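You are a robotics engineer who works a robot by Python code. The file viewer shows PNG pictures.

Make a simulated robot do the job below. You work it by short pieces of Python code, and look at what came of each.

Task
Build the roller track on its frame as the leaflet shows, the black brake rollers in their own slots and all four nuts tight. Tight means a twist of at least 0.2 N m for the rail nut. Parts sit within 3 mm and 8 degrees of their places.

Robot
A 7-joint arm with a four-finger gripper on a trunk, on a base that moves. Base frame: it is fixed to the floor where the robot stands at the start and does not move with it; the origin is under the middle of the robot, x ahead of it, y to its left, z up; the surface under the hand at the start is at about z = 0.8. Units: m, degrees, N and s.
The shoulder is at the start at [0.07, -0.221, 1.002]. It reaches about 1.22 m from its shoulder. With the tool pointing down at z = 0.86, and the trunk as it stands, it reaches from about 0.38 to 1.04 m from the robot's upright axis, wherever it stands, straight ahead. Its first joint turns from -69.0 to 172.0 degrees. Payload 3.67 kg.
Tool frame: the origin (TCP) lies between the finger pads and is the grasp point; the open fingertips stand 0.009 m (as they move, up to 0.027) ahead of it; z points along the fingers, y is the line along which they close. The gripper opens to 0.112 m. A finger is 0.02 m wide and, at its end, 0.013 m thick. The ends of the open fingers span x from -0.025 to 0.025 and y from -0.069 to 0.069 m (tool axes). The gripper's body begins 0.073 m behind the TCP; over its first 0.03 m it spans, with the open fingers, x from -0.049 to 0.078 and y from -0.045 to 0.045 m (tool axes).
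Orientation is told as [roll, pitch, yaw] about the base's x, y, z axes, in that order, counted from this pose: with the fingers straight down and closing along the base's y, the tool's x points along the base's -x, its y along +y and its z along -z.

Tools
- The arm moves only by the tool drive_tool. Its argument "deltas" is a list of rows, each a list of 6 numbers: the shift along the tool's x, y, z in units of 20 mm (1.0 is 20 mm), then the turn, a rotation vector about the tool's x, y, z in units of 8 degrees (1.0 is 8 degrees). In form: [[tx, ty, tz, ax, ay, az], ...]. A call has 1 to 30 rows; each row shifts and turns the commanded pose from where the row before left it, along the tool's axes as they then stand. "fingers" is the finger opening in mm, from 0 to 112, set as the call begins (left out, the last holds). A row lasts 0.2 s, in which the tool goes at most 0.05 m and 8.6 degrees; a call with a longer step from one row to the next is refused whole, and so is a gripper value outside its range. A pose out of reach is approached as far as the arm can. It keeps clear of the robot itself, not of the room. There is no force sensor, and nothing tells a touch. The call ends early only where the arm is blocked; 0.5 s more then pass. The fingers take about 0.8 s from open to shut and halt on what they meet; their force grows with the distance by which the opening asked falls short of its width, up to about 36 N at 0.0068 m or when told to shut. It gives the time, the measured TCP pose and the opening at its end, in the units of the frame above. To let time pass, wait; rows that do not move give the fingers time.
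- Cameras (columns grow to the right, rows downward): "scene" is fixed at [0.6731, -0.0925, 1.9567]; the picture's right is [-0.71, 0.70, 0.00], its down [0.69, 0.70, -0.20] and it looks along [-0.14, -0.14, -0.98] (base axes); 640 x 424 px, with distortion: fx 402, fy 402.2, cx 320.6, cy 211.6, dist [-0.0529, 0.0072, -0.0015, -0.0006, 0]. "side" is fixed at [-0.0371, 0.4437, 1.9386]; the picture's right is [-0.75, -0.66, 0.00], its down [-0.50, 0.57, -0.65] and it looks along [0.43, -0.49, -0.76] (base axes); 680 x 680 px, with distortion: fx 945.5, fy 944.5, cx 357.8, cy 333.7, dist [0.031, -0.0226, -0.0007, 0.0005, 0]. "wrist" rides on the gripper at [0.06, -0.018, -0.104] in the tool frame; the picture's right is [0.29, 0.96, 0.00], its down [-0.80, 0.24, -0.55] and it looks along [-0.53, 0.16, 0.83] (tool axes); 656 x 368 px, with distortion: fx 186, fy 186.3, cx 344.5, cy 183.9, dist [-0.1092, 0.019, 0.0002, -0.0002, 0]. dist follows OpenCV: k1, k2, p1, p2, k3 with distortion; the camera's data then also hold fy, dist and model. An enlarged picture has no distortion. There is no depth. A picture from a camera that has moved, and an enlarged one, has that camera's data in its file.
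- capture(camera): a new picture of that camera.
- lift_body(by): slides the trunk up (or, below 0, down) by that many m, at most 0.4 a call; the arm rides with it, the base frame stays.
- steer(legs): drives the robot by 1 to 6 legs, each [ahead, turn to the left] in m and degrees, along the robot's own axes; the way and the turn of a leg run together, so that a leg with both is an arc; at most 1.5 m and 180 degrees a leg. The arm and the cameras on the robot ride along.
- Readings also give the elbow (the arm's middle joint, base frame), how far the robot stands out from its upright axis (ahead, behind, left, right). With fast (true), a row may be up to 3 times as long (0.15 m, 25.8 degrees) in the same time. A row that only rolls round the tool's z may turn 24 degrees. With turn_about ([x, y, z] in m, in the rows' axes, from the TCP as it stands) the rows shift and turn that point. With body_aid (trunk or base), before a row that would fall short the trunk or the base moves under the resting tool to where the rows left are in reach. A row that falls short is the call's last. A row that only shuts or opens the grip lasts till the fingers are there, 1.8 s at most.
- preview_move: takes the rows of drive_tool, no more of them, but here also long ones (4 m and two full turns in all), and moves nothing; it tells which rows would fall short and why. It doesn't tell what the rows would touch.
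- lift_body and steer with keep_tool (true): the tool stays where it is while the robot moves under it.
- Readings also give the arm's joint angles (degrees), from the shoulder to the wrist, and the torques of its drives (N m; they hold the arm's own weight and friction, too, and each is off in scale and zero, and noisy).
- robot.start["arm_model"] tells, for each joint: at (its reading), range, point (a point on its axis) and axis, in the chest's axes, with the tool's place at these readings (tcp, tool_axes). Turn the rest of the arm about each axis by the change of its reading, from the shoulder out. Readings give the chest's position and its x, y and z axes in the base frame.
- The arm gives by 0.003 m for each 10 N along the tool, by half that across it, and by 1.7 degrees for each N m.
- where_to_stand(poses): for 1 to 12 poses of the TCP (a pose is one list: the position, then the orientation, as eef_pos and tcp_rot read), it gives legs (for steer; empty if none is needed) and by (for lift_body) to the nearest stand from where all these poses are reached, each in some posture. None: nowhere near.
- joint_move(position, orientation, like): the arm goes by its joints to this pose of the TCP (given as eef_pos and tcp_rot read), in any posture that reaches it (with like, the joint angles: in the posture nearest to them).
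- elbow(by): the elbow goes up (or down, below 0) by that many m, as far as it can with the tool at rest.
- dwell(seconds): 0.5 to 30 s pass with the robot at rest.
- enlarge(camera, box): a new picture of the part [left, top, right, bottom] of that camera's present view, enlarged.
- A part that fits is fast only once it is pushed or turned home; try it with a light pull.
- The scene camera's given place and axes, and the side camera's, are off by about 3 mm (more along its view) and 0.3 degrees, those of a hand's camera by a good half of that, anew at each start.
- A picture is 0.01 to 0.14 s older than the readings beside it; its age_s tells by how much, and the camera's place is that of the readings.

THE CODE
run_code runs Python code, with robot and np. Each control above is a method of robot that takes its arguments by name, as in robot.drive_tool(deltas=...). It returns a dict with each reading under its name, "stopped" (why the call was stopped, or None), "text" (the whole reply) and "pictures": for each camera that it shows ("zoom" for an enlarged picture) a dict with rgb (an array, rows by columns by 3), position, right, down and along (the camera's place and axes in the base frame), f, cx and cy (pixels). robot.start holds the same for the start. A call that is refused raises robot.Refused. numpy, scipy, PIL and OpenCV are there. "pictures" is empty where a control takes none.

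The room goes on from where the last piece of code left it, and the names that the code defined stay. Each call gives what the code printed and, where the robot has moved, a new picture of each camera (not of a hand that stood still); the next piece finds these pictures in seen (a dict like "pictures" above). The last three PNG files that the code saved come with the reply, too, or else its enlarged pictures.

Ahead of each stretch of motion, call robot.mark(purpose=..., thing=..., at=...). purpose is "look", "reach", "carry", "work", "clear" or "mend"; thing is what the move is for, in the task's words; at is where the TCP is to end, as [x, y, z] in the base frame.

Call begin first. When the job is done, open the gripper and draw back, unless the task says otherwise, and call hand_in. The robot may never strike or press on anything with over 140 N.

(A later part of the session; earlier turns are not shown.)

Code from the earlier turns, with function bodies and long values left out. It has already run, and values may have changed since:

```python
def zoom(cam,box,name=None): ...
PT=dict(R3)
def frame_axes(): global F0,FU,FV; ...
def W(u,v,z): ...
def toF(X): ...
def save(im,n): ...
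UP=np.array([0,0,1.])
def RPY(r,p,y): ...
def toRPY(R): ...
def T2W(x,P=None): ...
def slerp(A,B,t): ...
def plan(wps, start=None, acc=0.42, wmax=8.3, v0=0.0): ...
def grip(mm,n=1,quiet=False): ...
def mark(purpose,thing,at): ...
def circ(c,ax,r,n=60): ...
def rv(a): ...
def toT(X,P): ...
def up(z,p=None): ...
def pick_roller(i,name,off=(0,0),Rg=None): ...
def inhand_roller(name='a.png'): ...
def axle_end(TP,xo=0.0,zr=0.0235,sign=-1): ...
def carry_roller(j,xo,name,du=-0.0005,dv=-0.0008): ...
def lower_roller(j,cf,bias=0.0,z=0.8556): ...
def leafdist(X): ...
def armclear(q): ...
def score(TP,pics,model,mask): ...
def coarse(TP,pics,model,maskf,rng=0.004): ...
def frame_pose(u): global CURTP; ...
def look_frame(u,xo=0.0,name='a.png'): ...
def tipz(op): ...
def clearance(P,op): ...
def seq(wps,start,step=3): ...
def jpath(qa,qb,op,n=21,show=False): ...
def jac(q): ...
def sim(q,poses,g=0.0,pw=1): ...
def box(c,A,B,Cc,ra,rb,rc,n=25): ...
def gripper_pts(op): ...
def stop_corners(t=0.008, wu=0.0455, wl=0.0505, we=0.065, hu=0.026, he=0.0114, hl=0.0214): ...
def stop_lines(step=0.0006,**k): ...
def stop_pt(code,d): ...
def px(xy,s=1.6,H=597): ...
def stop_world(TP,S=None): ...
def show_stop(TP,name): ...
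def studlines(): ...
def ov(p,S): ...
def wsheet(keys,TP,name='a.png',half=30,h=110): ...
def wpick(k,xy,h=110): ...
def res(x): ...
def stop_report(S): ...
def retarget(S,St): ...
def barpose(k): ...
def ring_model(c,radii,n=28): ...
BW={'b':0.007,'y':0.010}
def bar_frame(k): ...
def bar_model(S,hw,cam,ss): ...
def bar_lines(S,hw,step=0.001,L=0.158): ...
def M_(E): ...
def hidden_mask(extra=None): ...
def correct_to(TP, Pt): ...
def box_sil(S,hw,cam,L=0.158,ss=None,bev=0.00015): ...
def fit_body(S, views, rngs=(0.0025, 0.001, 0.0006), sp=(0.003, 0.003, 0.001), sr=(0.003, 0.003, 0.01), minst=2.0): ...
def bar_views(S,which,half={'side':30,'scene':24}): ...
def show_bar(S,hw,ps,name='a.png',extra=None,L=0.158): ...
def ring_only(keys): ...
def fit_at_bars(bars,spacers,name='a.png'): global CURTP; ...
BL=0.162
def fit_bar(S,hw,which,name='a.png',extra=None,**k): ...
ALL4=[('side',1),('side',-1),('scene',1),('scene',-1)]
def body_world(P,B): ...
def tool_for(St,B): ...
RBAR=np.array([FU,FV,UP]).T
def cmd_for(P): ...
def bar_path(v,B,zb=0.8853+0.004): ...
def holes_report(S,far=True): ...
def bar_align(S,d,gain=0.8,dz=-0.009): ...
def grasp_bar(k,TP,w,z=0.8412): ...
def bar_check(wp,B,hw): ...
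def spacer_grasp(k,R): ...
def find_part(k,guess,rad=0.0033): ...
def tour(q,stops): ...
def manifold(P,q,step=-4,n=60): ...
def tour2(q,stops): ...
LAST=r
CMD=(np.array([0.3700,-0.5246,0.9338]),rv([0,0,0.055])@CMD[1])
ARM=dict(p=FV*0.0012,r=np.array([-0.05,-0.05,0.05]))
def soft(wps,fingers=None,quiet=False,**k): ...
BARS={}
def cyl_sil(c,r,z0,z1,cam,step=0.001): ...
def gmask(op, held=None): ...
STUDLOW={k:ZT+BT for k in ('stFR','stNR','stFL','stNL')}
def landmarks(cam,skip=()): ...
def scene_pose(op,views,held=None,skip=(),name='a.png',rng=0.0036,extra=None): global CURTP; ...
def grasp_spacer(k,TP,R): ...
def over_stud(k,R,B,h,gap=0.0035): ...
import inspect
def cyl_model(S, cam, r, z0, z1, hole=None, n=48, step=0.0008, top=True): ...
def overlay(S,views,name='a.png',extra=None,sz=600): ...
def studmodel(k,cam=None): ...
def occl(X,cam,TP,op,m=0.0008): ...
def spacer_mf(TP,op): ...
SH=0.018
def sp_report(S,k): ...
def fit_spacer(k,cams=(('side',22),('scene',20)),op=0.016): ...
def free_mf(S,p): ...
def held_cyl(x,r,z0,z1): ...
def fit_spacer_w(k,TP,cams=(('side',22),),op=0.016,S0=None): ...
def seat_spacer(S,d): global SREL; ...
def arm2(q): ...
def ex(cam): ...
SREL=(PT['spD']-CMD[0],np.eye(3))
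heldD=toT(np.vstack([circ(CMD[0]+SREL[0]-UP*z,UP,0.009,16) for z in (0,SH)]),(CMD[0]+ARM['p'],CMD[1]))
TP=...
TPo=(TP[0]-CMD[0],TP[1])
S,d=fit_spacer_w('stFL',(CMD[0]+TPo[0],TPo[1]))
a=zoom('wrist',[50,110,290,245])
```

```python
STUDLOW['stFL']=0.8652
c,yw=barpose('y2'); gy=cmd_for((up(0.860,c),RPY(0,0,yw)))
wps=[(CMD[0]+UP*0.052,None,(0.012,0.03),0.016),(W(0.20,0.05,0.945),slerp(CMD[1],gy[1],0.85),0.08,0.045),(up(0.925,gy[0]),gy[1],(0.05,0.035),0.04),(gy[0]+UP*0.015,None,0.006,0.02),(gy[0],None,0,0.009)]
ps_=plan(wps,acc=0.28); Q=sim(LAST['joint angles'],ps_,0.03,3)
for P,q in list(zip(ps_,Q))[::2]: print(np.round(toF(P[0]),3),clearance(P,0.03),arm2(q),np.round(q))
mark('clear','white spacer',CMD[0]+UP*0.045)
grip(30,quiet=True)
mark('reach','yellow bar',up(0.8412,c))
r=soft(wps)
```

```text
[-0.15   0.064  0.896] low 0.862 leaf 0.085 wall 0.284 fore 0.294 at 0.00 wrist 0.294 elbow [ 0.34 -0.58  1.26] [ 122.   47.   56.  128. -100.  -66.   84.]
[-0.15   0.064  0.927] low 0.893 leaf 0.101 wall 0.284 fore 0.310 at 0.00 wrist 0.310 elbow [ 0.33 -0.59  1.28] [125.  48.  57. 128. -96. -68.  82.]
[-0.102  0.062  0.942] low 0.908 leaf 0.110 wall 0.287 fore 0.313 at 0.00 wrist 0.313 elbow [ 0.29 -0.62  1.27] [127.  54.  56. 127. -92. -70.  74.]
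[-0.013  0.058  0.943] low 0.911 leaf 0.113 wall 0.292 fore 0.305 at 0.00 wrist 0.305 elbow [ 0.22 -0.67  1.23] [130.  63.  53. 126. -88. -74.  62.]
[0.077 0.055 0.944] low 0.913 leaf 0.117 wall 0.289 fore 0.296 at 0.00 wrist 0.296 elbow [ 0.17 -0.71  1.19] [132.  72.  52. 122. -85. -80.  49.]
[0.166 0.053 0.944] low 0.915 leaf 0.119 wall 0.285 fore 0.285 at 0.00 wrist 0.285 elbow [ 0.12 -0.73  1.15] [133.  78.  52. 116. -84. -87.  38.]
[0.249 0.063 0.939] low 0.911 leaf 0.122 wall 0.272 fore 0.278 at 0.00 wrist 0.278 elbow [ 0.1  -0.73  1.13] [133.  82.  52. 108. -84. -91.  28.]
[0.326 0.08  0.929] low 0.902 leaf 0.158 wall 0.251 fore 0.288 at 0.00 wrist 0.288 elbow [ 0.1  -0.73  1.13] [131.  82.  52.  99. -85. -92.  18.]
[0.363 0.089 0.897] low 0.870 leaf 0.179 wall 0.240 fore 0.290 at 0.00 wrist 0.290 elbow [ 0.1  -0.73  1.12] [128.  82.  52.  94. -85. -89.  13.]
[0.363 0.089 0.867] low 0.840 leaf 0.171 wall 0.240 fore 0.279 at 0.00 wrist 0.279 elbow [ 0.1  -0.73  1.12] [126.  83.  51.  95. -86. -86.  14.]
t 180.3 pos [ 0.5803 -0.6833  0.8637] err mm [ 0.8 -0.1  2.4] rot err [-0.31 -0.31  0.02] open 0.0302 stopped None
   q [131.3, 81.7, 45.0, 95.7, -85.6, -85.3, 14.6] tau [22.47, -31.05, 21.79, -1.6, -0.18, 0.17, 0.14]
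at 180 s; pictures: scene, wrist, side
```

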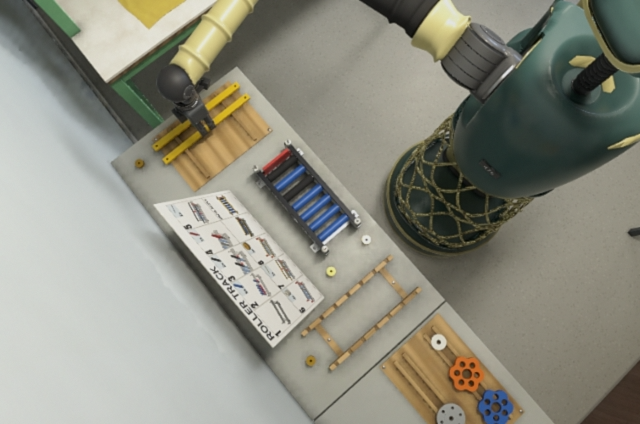

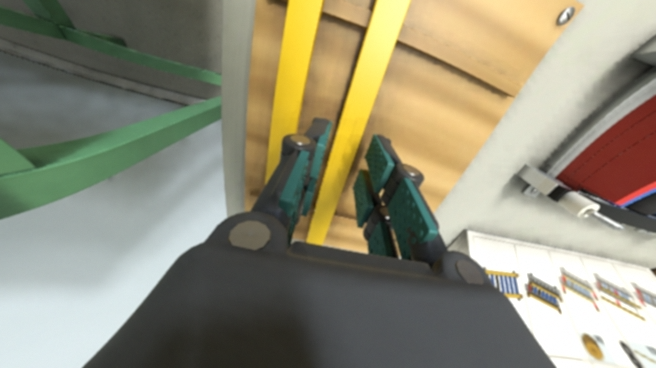

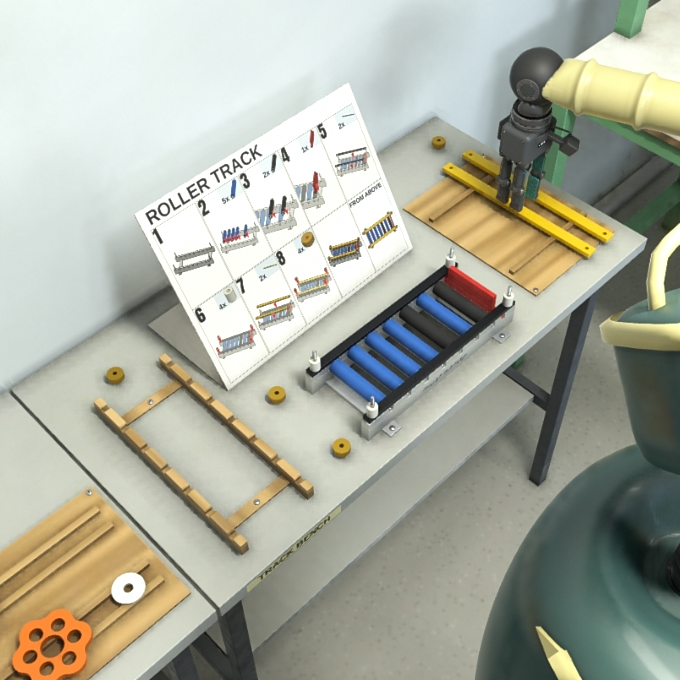

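```python
CH=np.array(LAST['chest position']); print(CH, LAST['elbow'])
Y1=fit_bar(bar_frame('y1'),0.010,ALL4,name='c.png')
Y2=fit_bar(bar_frame('y2'),0.010,ALL4,name='b.png')
for k,S_ in (('y1',Y1),('y2',Y2)): PT[k+'f']=T2W([.15,0,0],S_); PT[k+'n']=T2W([-.15,0,0],S_)
TP=fit_at_bars(['y2','y1'],[])
c,yw=barpose('y2'); print('target minus now',[round(float((up(0.8412,c)-TP[0])@a*1e3),2) for a in (FU,FV,UP)],yw,toRPY(TP[1]))
```

```text
[-0.0598 -0.0123  1.0787] [0.1066, -0.7317, 1.1229]
body fit n 216 med 0.172 shift [-0.05  0.26  0.14] turn [-0.19 -0.1   0.14] sd [0.08 0.11 0.14] [0.17 0.05 0.04]
body fit n 216 med 0.179 shift [ 0.06  0.01 -0.04] turn [-0.17 -0.13  0.17] sd [0.08 0.11 0.14] [0.17 0.05 0.04]
cam-pose minus cmd mm [1.59 1.87 0.58] rot [-0.01 -0.32  0.11]  reading minus cam [-0.81 -1.99  1.79]
edgefit n 94 med 0.048 minus cmd: frame mm [ 0.31 -1.1   0.22] rot [-0.11 -0.22  0.07]
target minus now [-0.73, 2.2, -20.36] -2.900584474559776 [-0.1062 -0.2002 -3.0477]
at 180 s; pictures: c.png, b.png, a.png
```

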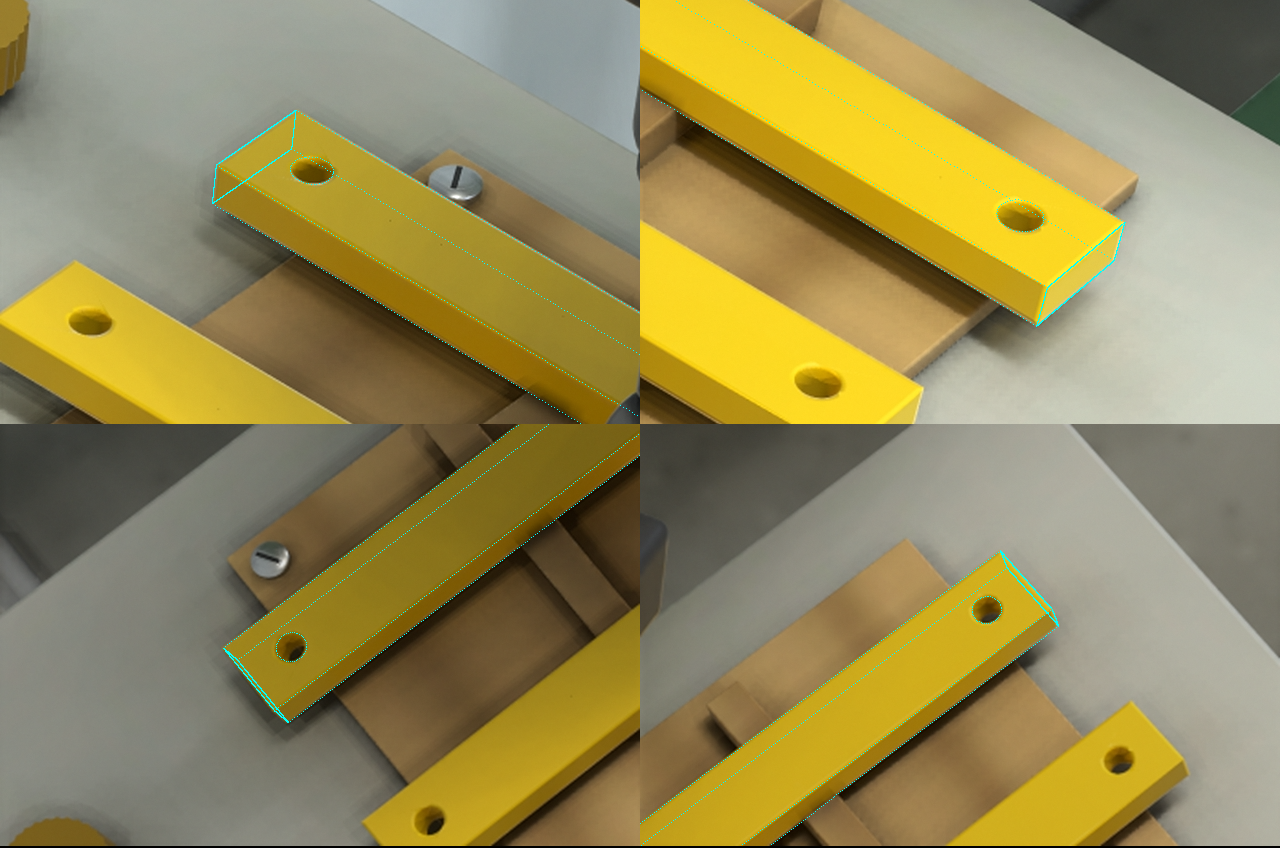

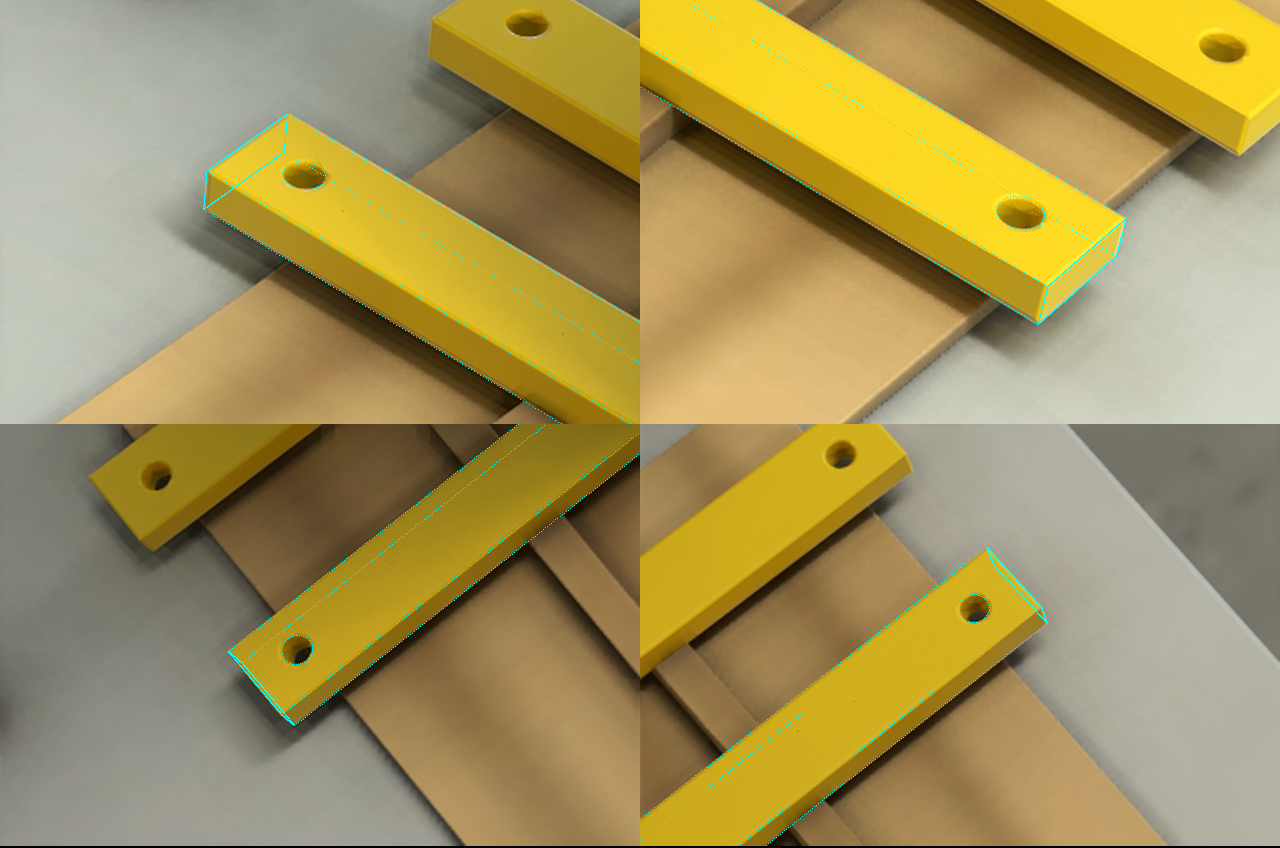

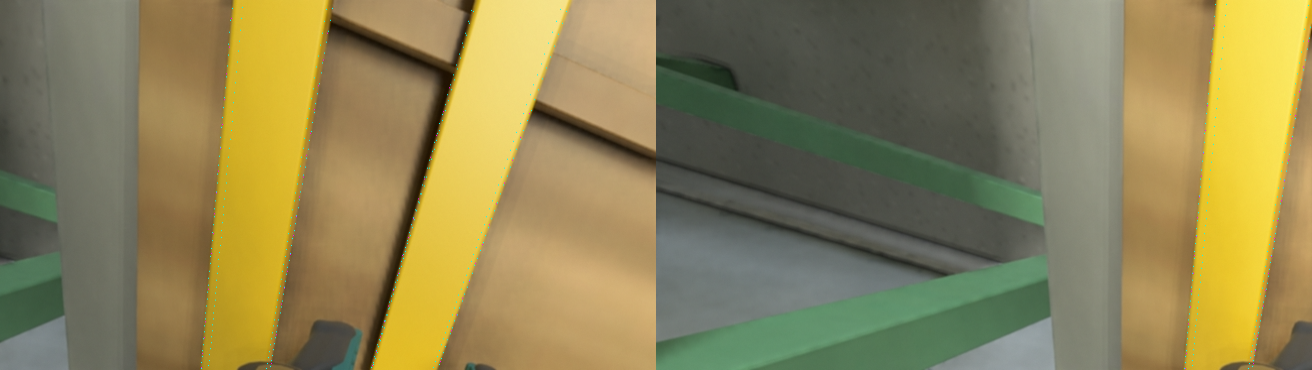

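```python
print(LAST['text'])
TP=(TP[0]+FV*(0.0014-(TP[0]-CMD[0])@FV),TP[1]); ARMy=(TP[0]-CMD[0],TP[1]@CMD[1].T)
r=grasp_bar('y2',TP,20)
```

```text
clock: 180.3
eef_pos: [0.5803, -0.6833, 0.8637]
tcp_rot: [-0.3, -0.3, -3.1]
opening: 0.0302
joint angles: [131.3, 81.7, 45.0, 95.7, -85.6, -85.3, 14.6]
joint torques: [22.47, -31.05, 21.79, -1.6, -0.18, 0.17, 0.14]
elbow: [0.1066, -0.7317, 1.1229]
joints allow a turn about the tool's z of: [150.0, -180.0]
trunk travel left (down, up): [-0.529, 0.311]
robot x, y, heading: [-0.0563, -0.0023, -0.1]
stands out: [0.69, 0.28, 0.3, 0.818]
chest position: [-0.0598, -0.0123, 1.0787]
chest axes: [[1.0, 0.0002, -0.0002], [-0.0002, 0.9999, 0.0103], [0.0002, -0.0103, 0.9999]]
t 182.2 pos [ 0.5805 -0.6831  0.8413] err mm [ 1.2 -0.7  0.3] rot err [-0.02 -0.43  0.07] open 0.0202 stopped None
   q [129.9, 81.7, 43.8, 95.2, -85.6, -82.8, 14.0] tau [23.45, -30.63, 22.02, -2.26, -0.16, -0.01, 0.19]
at 182 s; pictures: scene, wrist, side
```

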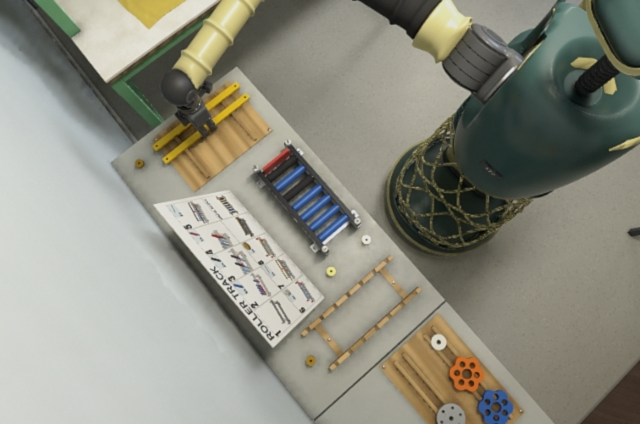

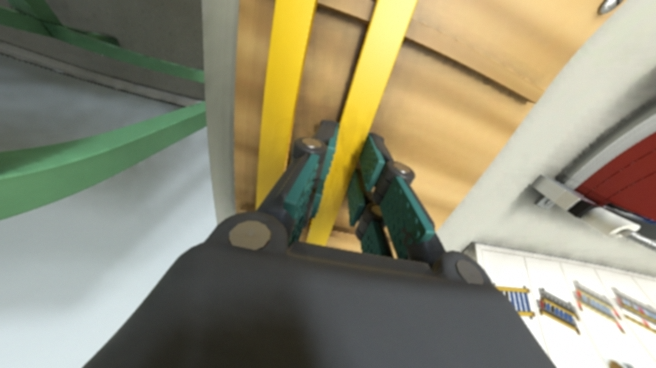

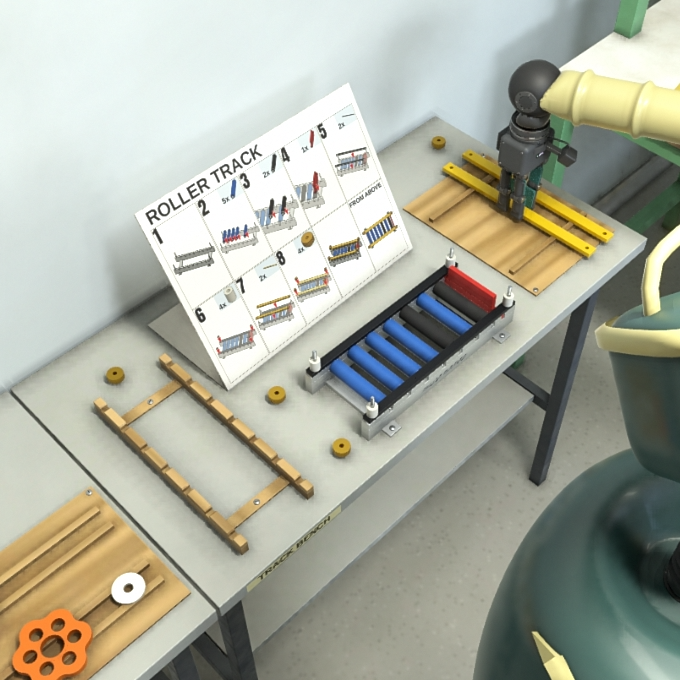

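```python
S=fit_bar(bar_frame('y2'),0.010,ALL4)
TP=(CMD[0]+ARMy[0],ARMy[1]@CMD[1])
BIN=(toT(S[0],TP),TP[1].T@S[1]); print(np.round(BIN[0]*1e3,2),np.round(BIN[1],4))
ARM['p']=np.array([0.0024,-0.0006,-0.0003]); ARM['r']=np.array([-0.08,-0.15,0.05])
wp=bar_path(0.059,BIN); bar_check(wp,BIN,0.010); print([toRPY(w[1]) for w in wp if w[1] is not None])
```

```text
body fit n 216 med 0.182 shift [ 0.1  -0.86  0.03] turn [-0.18  0.    0.01] sd [0.08 0.11 0.14] [0.17 0.05 0.04]
[-0.1  -0.85 21.69] [[-1.      0.0001 -0.    ]
 [ 0.0001  1.      0.0031]
 [-0.0023  0.0031 -1.    ]]
17 every row is in reach
[[0.818 0.83  0.857 0.898 0.907 0.907 0.907 0.907 0.907 0.907 0.907 0.907 0.907 0.908 0.906 0.897 0.889]
 [0.185 0.185 0.185 0.18  0.162 0.142 0.123 0.107 0.095 0.087 0.083 0.085 0.092 0.104 0.117 0.12  0.116]
 [0.203 0.203 0.203 0.192 0.137 0.082 0.028 0.005 0.015 0.01  0.006 0.015 0.016 0.008 0.001 0.001 0.001]
 [0.785 0.785 0.785 0.774 0.729 0.688 0.652 0.623 0.6   0.582 0.571 0.568 0.57  0.578 0.587 0.592 0.592]]
[128.  59.  52. 119. -76. -77. 146.]
[array([  0.0484,   0.2043, -41.1295]), array([  0.0212,   0.1348, -93.8202])]
at 182 s; pictures: scene, wrist, side, a.png
```

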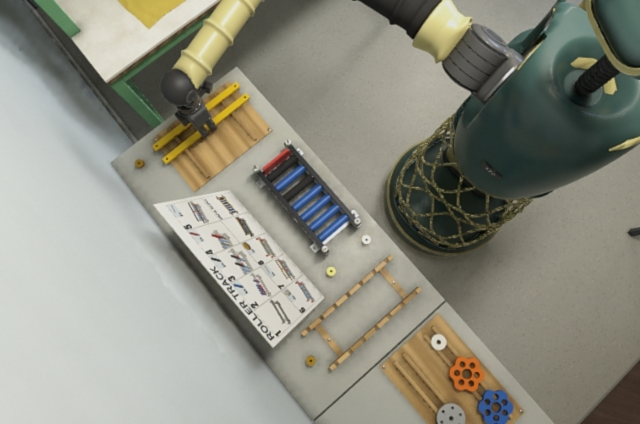

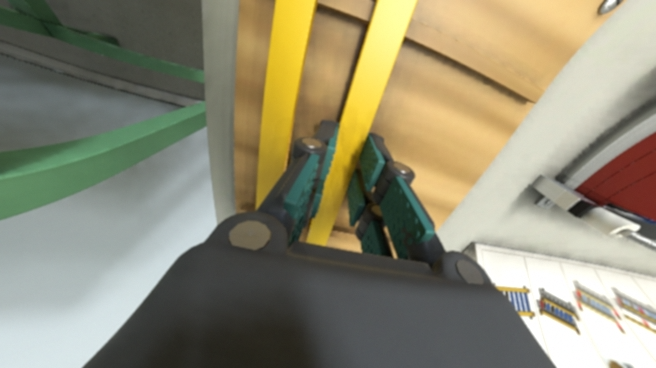

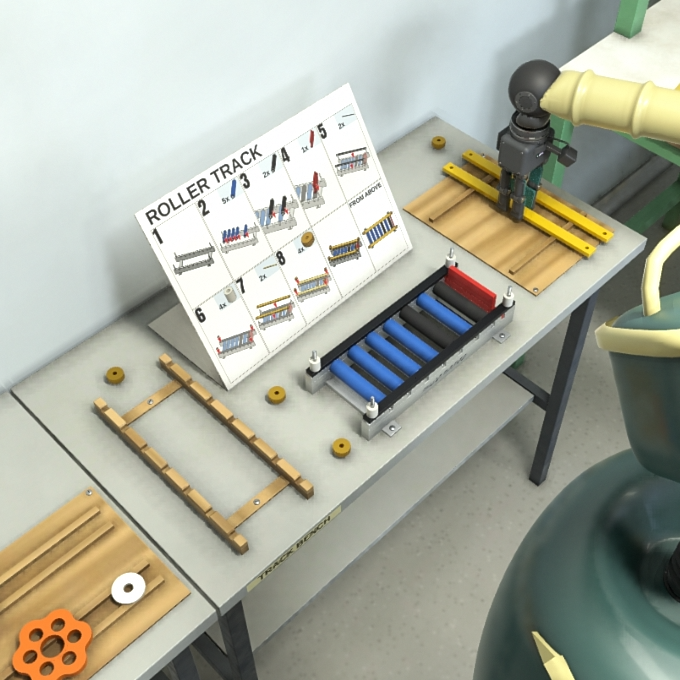

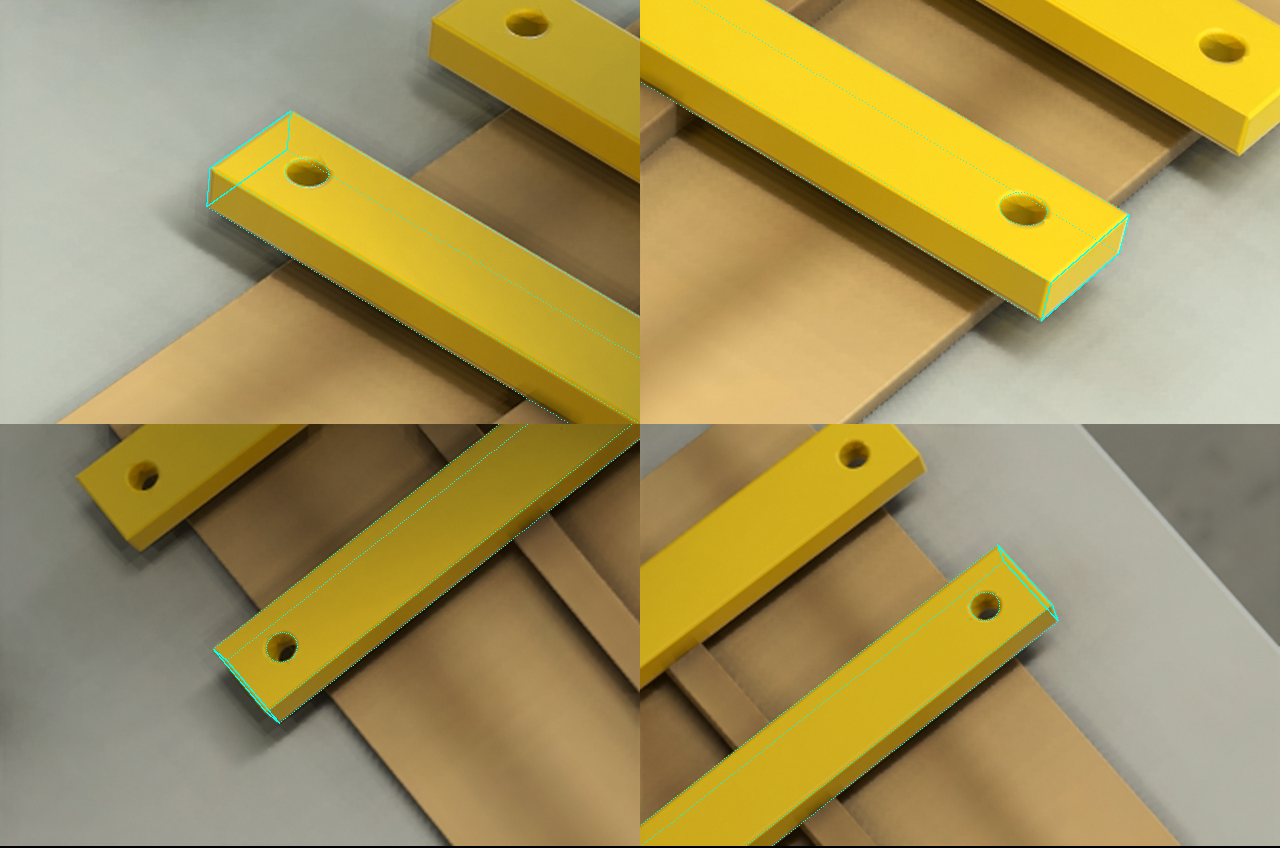

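```python
BIN=(np.array([BIN[0][0],0,BIN[0][2]]),BIN[1])
wp=bar_path(0.059,BIN); mark('carry','yellow bar',wp[-1][0]-UP*0.024)
r=soft(wp)
```

```text
t 186.4 pos [ 0.5709 -0.3181  0.919 ] err mm [ 0.1  0.3 -0.3] rot err [-0.25 -0.26  0.02] open 0.0202 stopped None
   q [128.8, 60.2, 50.3, 119.0, -76.4, -77.1, 144.5] tau [29.97, -18.9, 19.5, -5.2, -0.03, 0.01, 0.14]
at 186 s; pictures: scene, wrist, side
```

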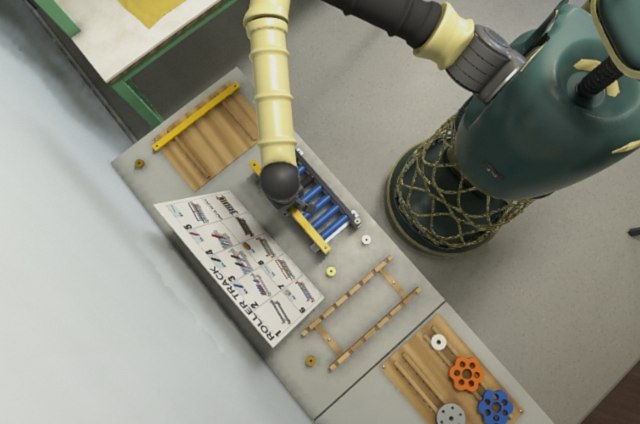

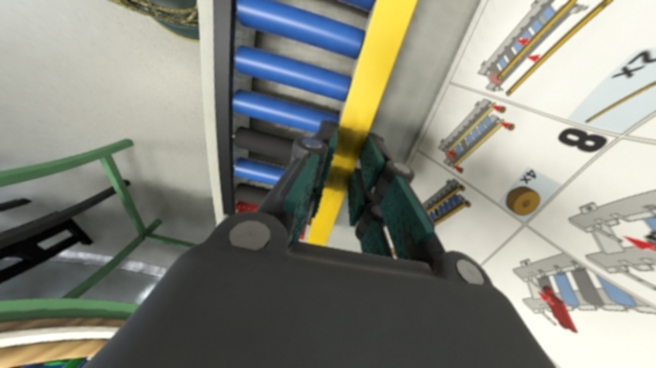

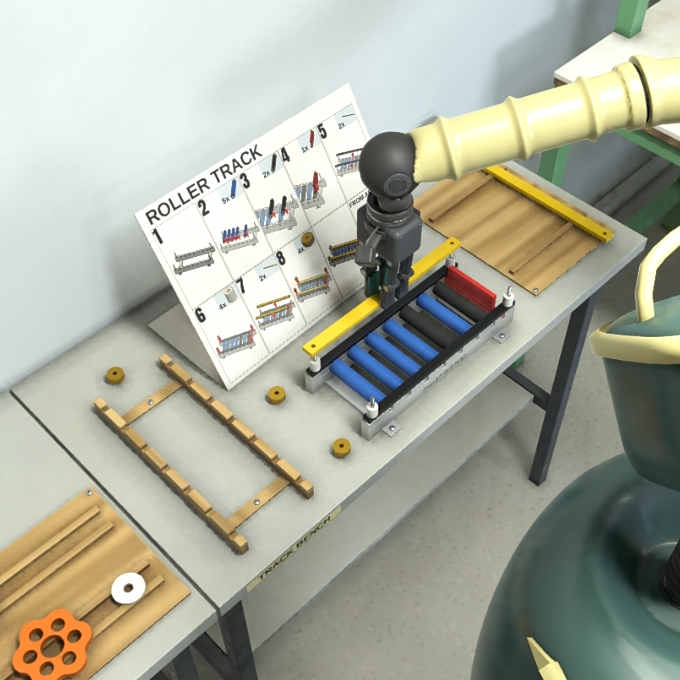

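```python
S0=body_world((CMD[0]+ARM['p'],rv(ARM['r'])@CMD[1]),BIN)
S=fit_bar(S0,0.010,ALL4,extra=studlines()); d=holes_report(S,True)
```

```text
body fit n 211 med 0.117 shift [-1.6  -0.01  0.55] turn [ 0.09  0.24 -0.01] sd [0.08 0.04 0.1 ] [0.17 0.03 0.02]
stFR hole minus stud mm (u,v,z) [-1.75 -0.12  4.29]
stFL hole minus stud mm (u,v,z) [-1.58 -0.08  4.87]
at 186 s; pictures: a.png
```

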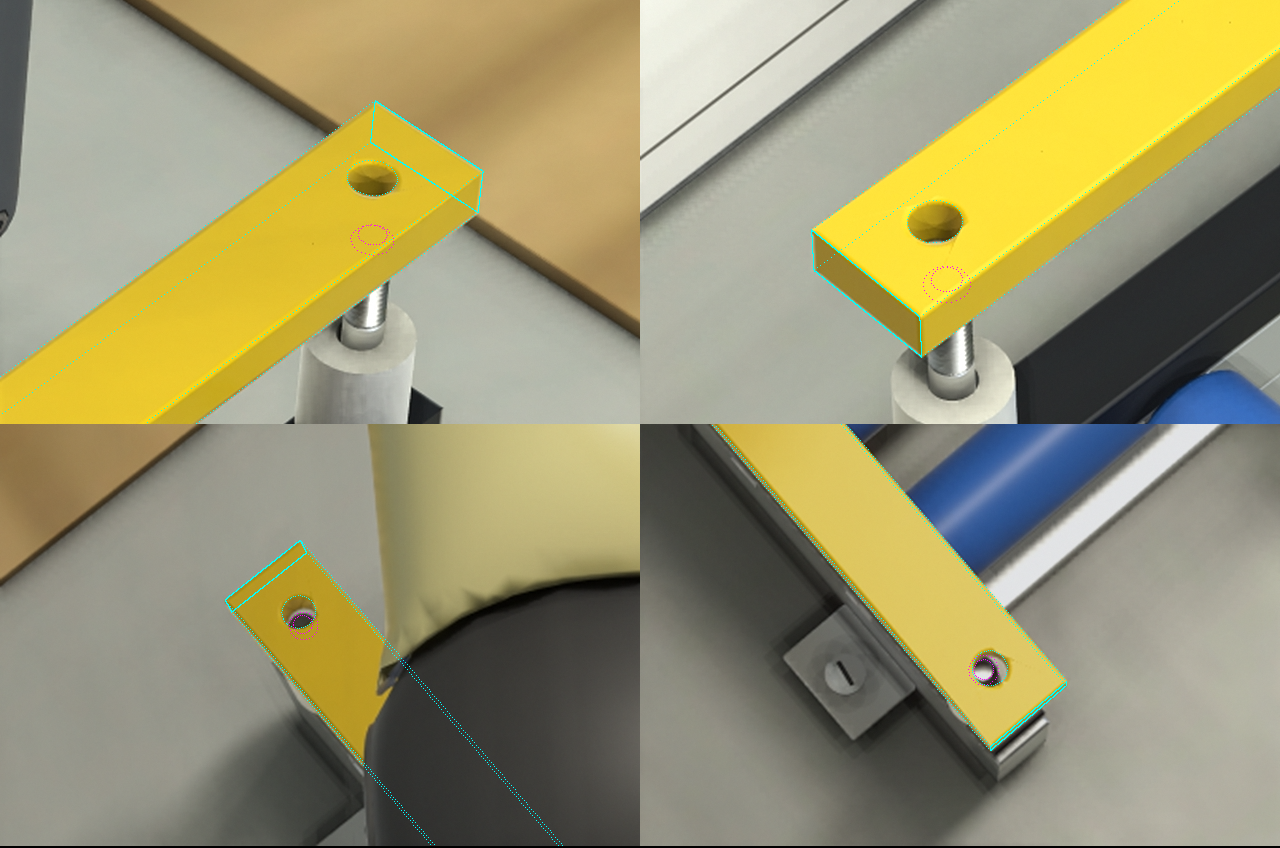

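```python
B_=(S[0]-CMD[0],S[1]@CMD[1].T)
r=soft(bar_align(S,d,gain=0.85,dz=-0.009))
```

```text
t 187.5 pos [ 0.5707 -0.3188  0.9088] err mm [-0.1  1.  -1.5] rot err [-0.16 -0.27  0.01] open 0.0202 stopped None
   q [128.3, 60.3, 49.7, 119.1, -77.2, -76.3, 144.6] tau [30.34, -17.82, 20.06, -4.56, 0.12, 0.1, 0.1]
at 188 s; pictures: scene, wrist, side
```

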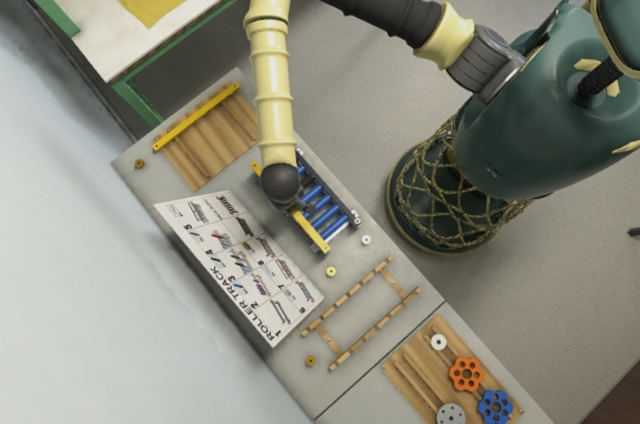

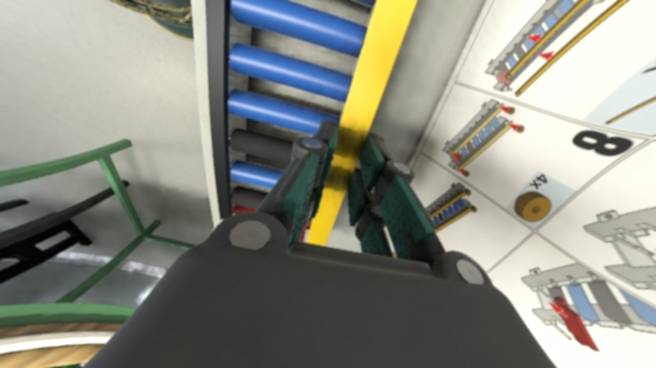

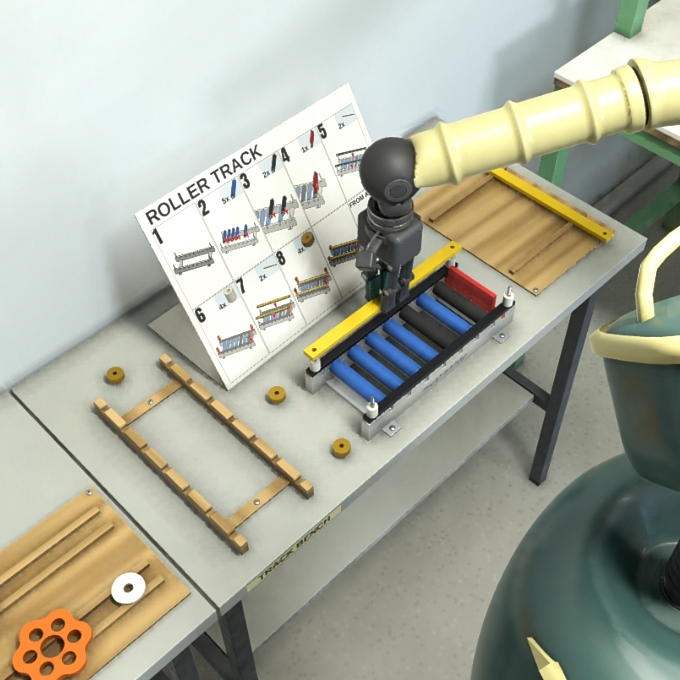

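```python
S=fit_bar((CMD[0]+B_[0],B_[1]@CMD[1]),0.010,ALL4,extra=studlines()); d=holes_report(S,True)
```

```text
body fit n 212 med 0.111 shift [-0.17 -0.38 -0.16] turn [ 0.08  0.22 -0.03] sd [0.08 0.04 0.1 ] [0.17 0.03 0.02]
stFR hole minus stud mm (u,v,z) [-0.55 -0.5  -4.85]
stFL hole minus stud mm (u,v,z) [-0.37 -0.27 -4.31]
at 188 s; pictures: a.png
```

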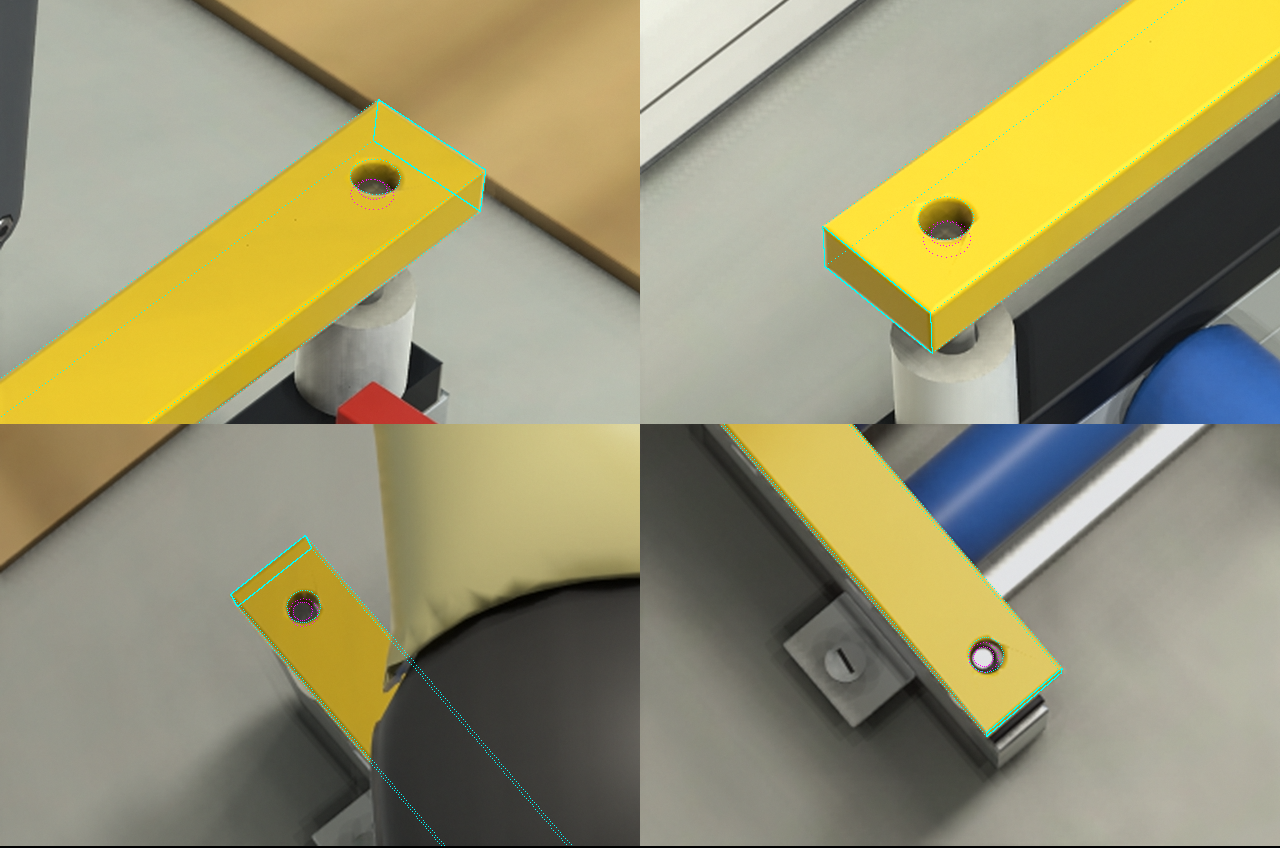

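```python
m=(d[0]+d[1])/2
p1=CMD[0]-0.7*(FU*m[0]+FV*m[1])-UP*(0.8853+m[2]-0.8652-0.0001)
soft([(up(CMD[0][2]-0.003,p1),None,0.002,0.004),(p1+UP*0.003,None,0.002,0.006),(p1,None,0,0.003)])
BARS['yf']=(W(0,0.059,0.8732),RBAR); STUDLOW['stFR']=STUDLOW['stFL']=0.8732
ARM['p']=np.array([0.0008,-0.0005,0.0]); 
c,yw=barpose('y1'); gy=cmd_for((up(0.860,c),RPY(0,0,yw)))
wps=[(CMD[0]+UP*0.045,None,(0.015,0.03),0.02),(W(0.22,0.055,0.945),slerp(CMD[1],gy[1],0.65),0.08,0.045),(up(0.925,gy[0]),gy[1],(0.05,0.035),0.04),(gy[0]+UP*0.015,None,0.006,0.02),(gy[0],None,0,0.009)]
ps_=plan(wps,acc=0.28); print([clearance(P,0.03) for P in ps_[2::3]])
mark('clear','yellow bar',CMD[0]+UP*0.045)
grip(30,quiet=True)
mark('reach','yellow bar',up(0.8412,c))
r=soft(wps)
```

```text
t 188.8 pos [ 0.571  -0.3203  0.8957] err mm [-0.  -0.2  0.8] rot err [-0.26 -0.26  0.01] open 0.0202 stopped None
   q [127.5, 60.1, 48.8, 119.2, -78.2, -75.0, 144.8] tau [30.18, -17.5, 19.11, -4.34, -0.04, 0.17, 0.12]
['low 0.910 leaf 0.110 wall 0.272', 'low 0.915 leaf 0.107 wall 0.264', 'low 0.916 leaf 0.108 wall 0.258', 'low 0.909 leaf 0.152 wall 0.251', 'low 0.888 leaf 0.224 wall 0.240', 'low 0.839 leaf 0.218 wall 0.239']
t 193.9 pos [ 0.5761 -0.7361  0.8617] err mm [ 0.  -1.3  1.7] rot err [-0.27 -0.04  0.11] open 0.0305 stopped None
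   q [129.4, 82.8, 47.3, 91.0, -86.6, -86.7, 10.0] tau [22.66, -30.42, 21.42, -2.07, -0.11, 0.05, 0.16]
at 194 s; pictures: scene, wrist, side
```

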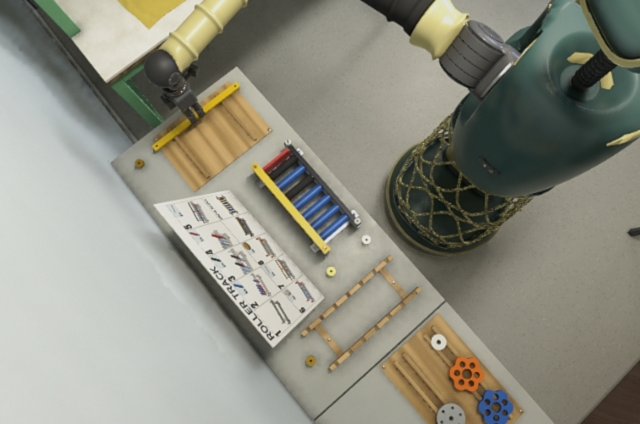

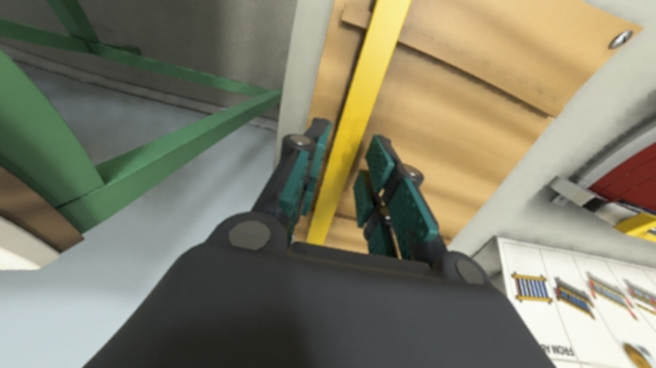

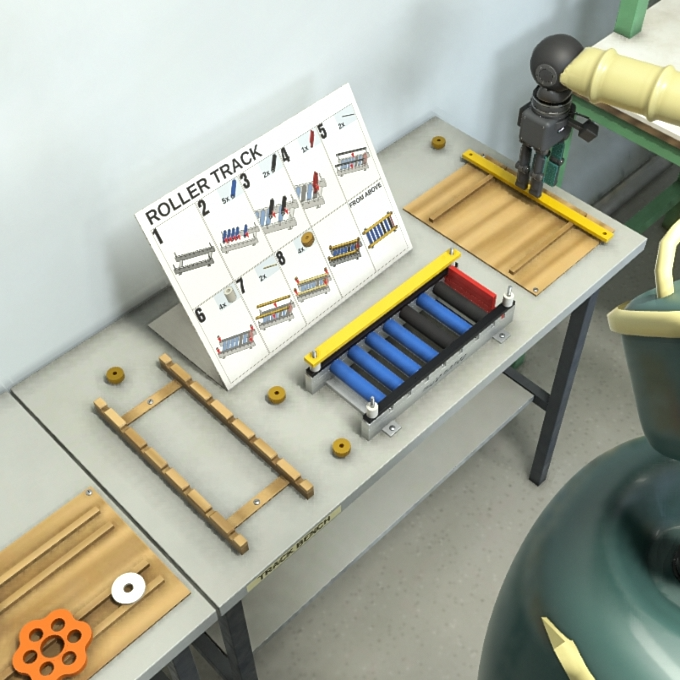

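```python
YF=fit_bar(BARS['yf'],0.010,ALL4,name='b.png',extra=studlines()); holes_report(YF,True); BARS['yf']=YF
TP=fit_at_bars(['y1'],[])
TP=(TP[0]+FV*(0.001-(TP[0]-CMD[0])@FV),TP[1])
c,yw=barpose('y1'); print('target minus now',[round(float((up(0.8412,c)-TP[0])@a*1e3),2) for a in (FU,FV,UP)],yw,toRPY(TP[1]))
```

```text
body fit n 216 med 0.115 shift [-0.06 -0.18  0.18] turn [ 0.05 -0.09 -0.01] sd [0.08 0.04 0.1 ] [0.17 0.03 0.01]
stFR hole minus stud mm (u,v,z) [ -0.15  -0.31 -19.65]
stFL hole minus stud mm (u,v,z) [  0.02  -0.25 -20.13]
cam-pose minus cmd mm [1.62 0.42 1.63] rot [-0.12 -0.   -0.03]  reading minus cam [-1.59 -1.68  0.07]
edgefit n 28 med 0.042 minus cmd: frame mm [1.37 4.34 0.79] rot [-0.14 -0.02  0.04]
target minus now [-0.92, -0.17, -19.59] -3.660328592072191 [-0.0667  0.1306 -3.6725]
at 194 s; pictures: b.png, a.png
```

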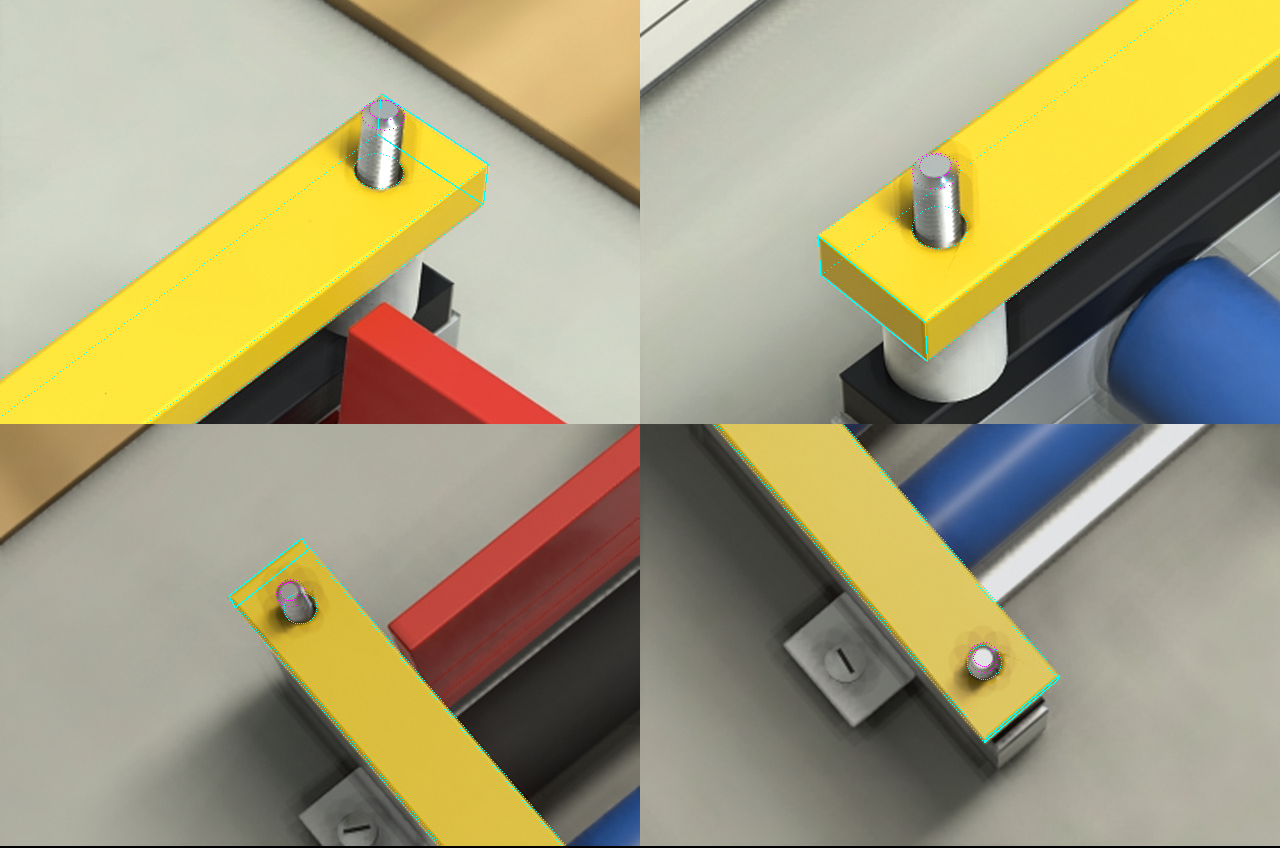

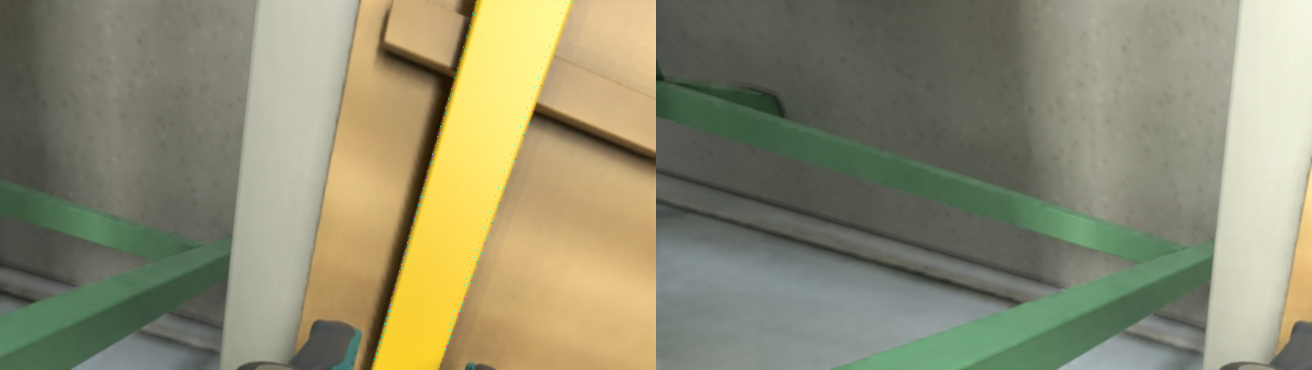

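```python
ARMy=(TP[0]-CMD[0],TP[1]@CMD[1].T)
r=grasp_bar('y1',TP,20)
assert 0.019<r['opening']<0.0215
S=bar_frame('y1'); TP=(CMD[0]+ARMy[0],ARMy[1]@CMD[1])
BIN=(toT(S[0],TP)*np.array([1,0,1]),TP[1].T@S[1]); print(np.round(BIN[0]*1e3,2),np.round(BIN[1],4))
ARM['p']=np.array([0.0020,0.0002,0.0]); ARM['r']=np.array([-0.08,-0.15,0.05])
wp=bar_path(-0.059,BIN); bar_check(wp,BIN,0.010); print([toRPY(w[1]) for w in wp if w[1] is not None])
```

```text
t 196.5 pos [ 0.5776 -0.7337  0.8435] err mm [1.6 0.2 3.1] rot err [ 0.25 -0.24 -0.  ] open 0.0198 stopped None
   q [128.2, 82.8, 46.3, 90.7, -86.0, -84.1, 9.7] tau [23.03, -30.7, 21.67, -1.96, -0.03, 0.0, 0.22]
[-0.   -0.   21.53] [[-1.     -0.      0.    ]
 [-0.      1.      0.    ]
 [-0.0018  0.     -1.    ]]
17 every row is in reach
[[0.818 0.83  0.857 0.899 0.907 0.907 0.907 0.907 0.907 0.907 0.907 0.907 0.907 0.907 0.906 0.896 0.889]
 [0.237 0.237 0.237 0.231 0.204 0.174 0.147 0.126 0.116 0.116 0.126 0.141 0.163 0.189 0.213 0.221 0.218]
 [0.254 0.254 0.254 0.241 0.179 0.115 0.054 0.004 0.019 0.024 0.022 0.03  0.046 0.026 0.    0.002 0.001]
 [0.825 0.825 0.825 0.814 0.759 0.706 0.657 0.614 0.579 0.548 0.523 0.504 0.491 0.482 0.479 0.478 0.478]]
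[127.  70.  58. 135. -79. -83. 154.]
[array([  0.0365,   0.1231, -41.546 ]), array([ -0.1549,   0.1213, -93.8125])]
at 196 s; pictures: scene, wrist, side
```

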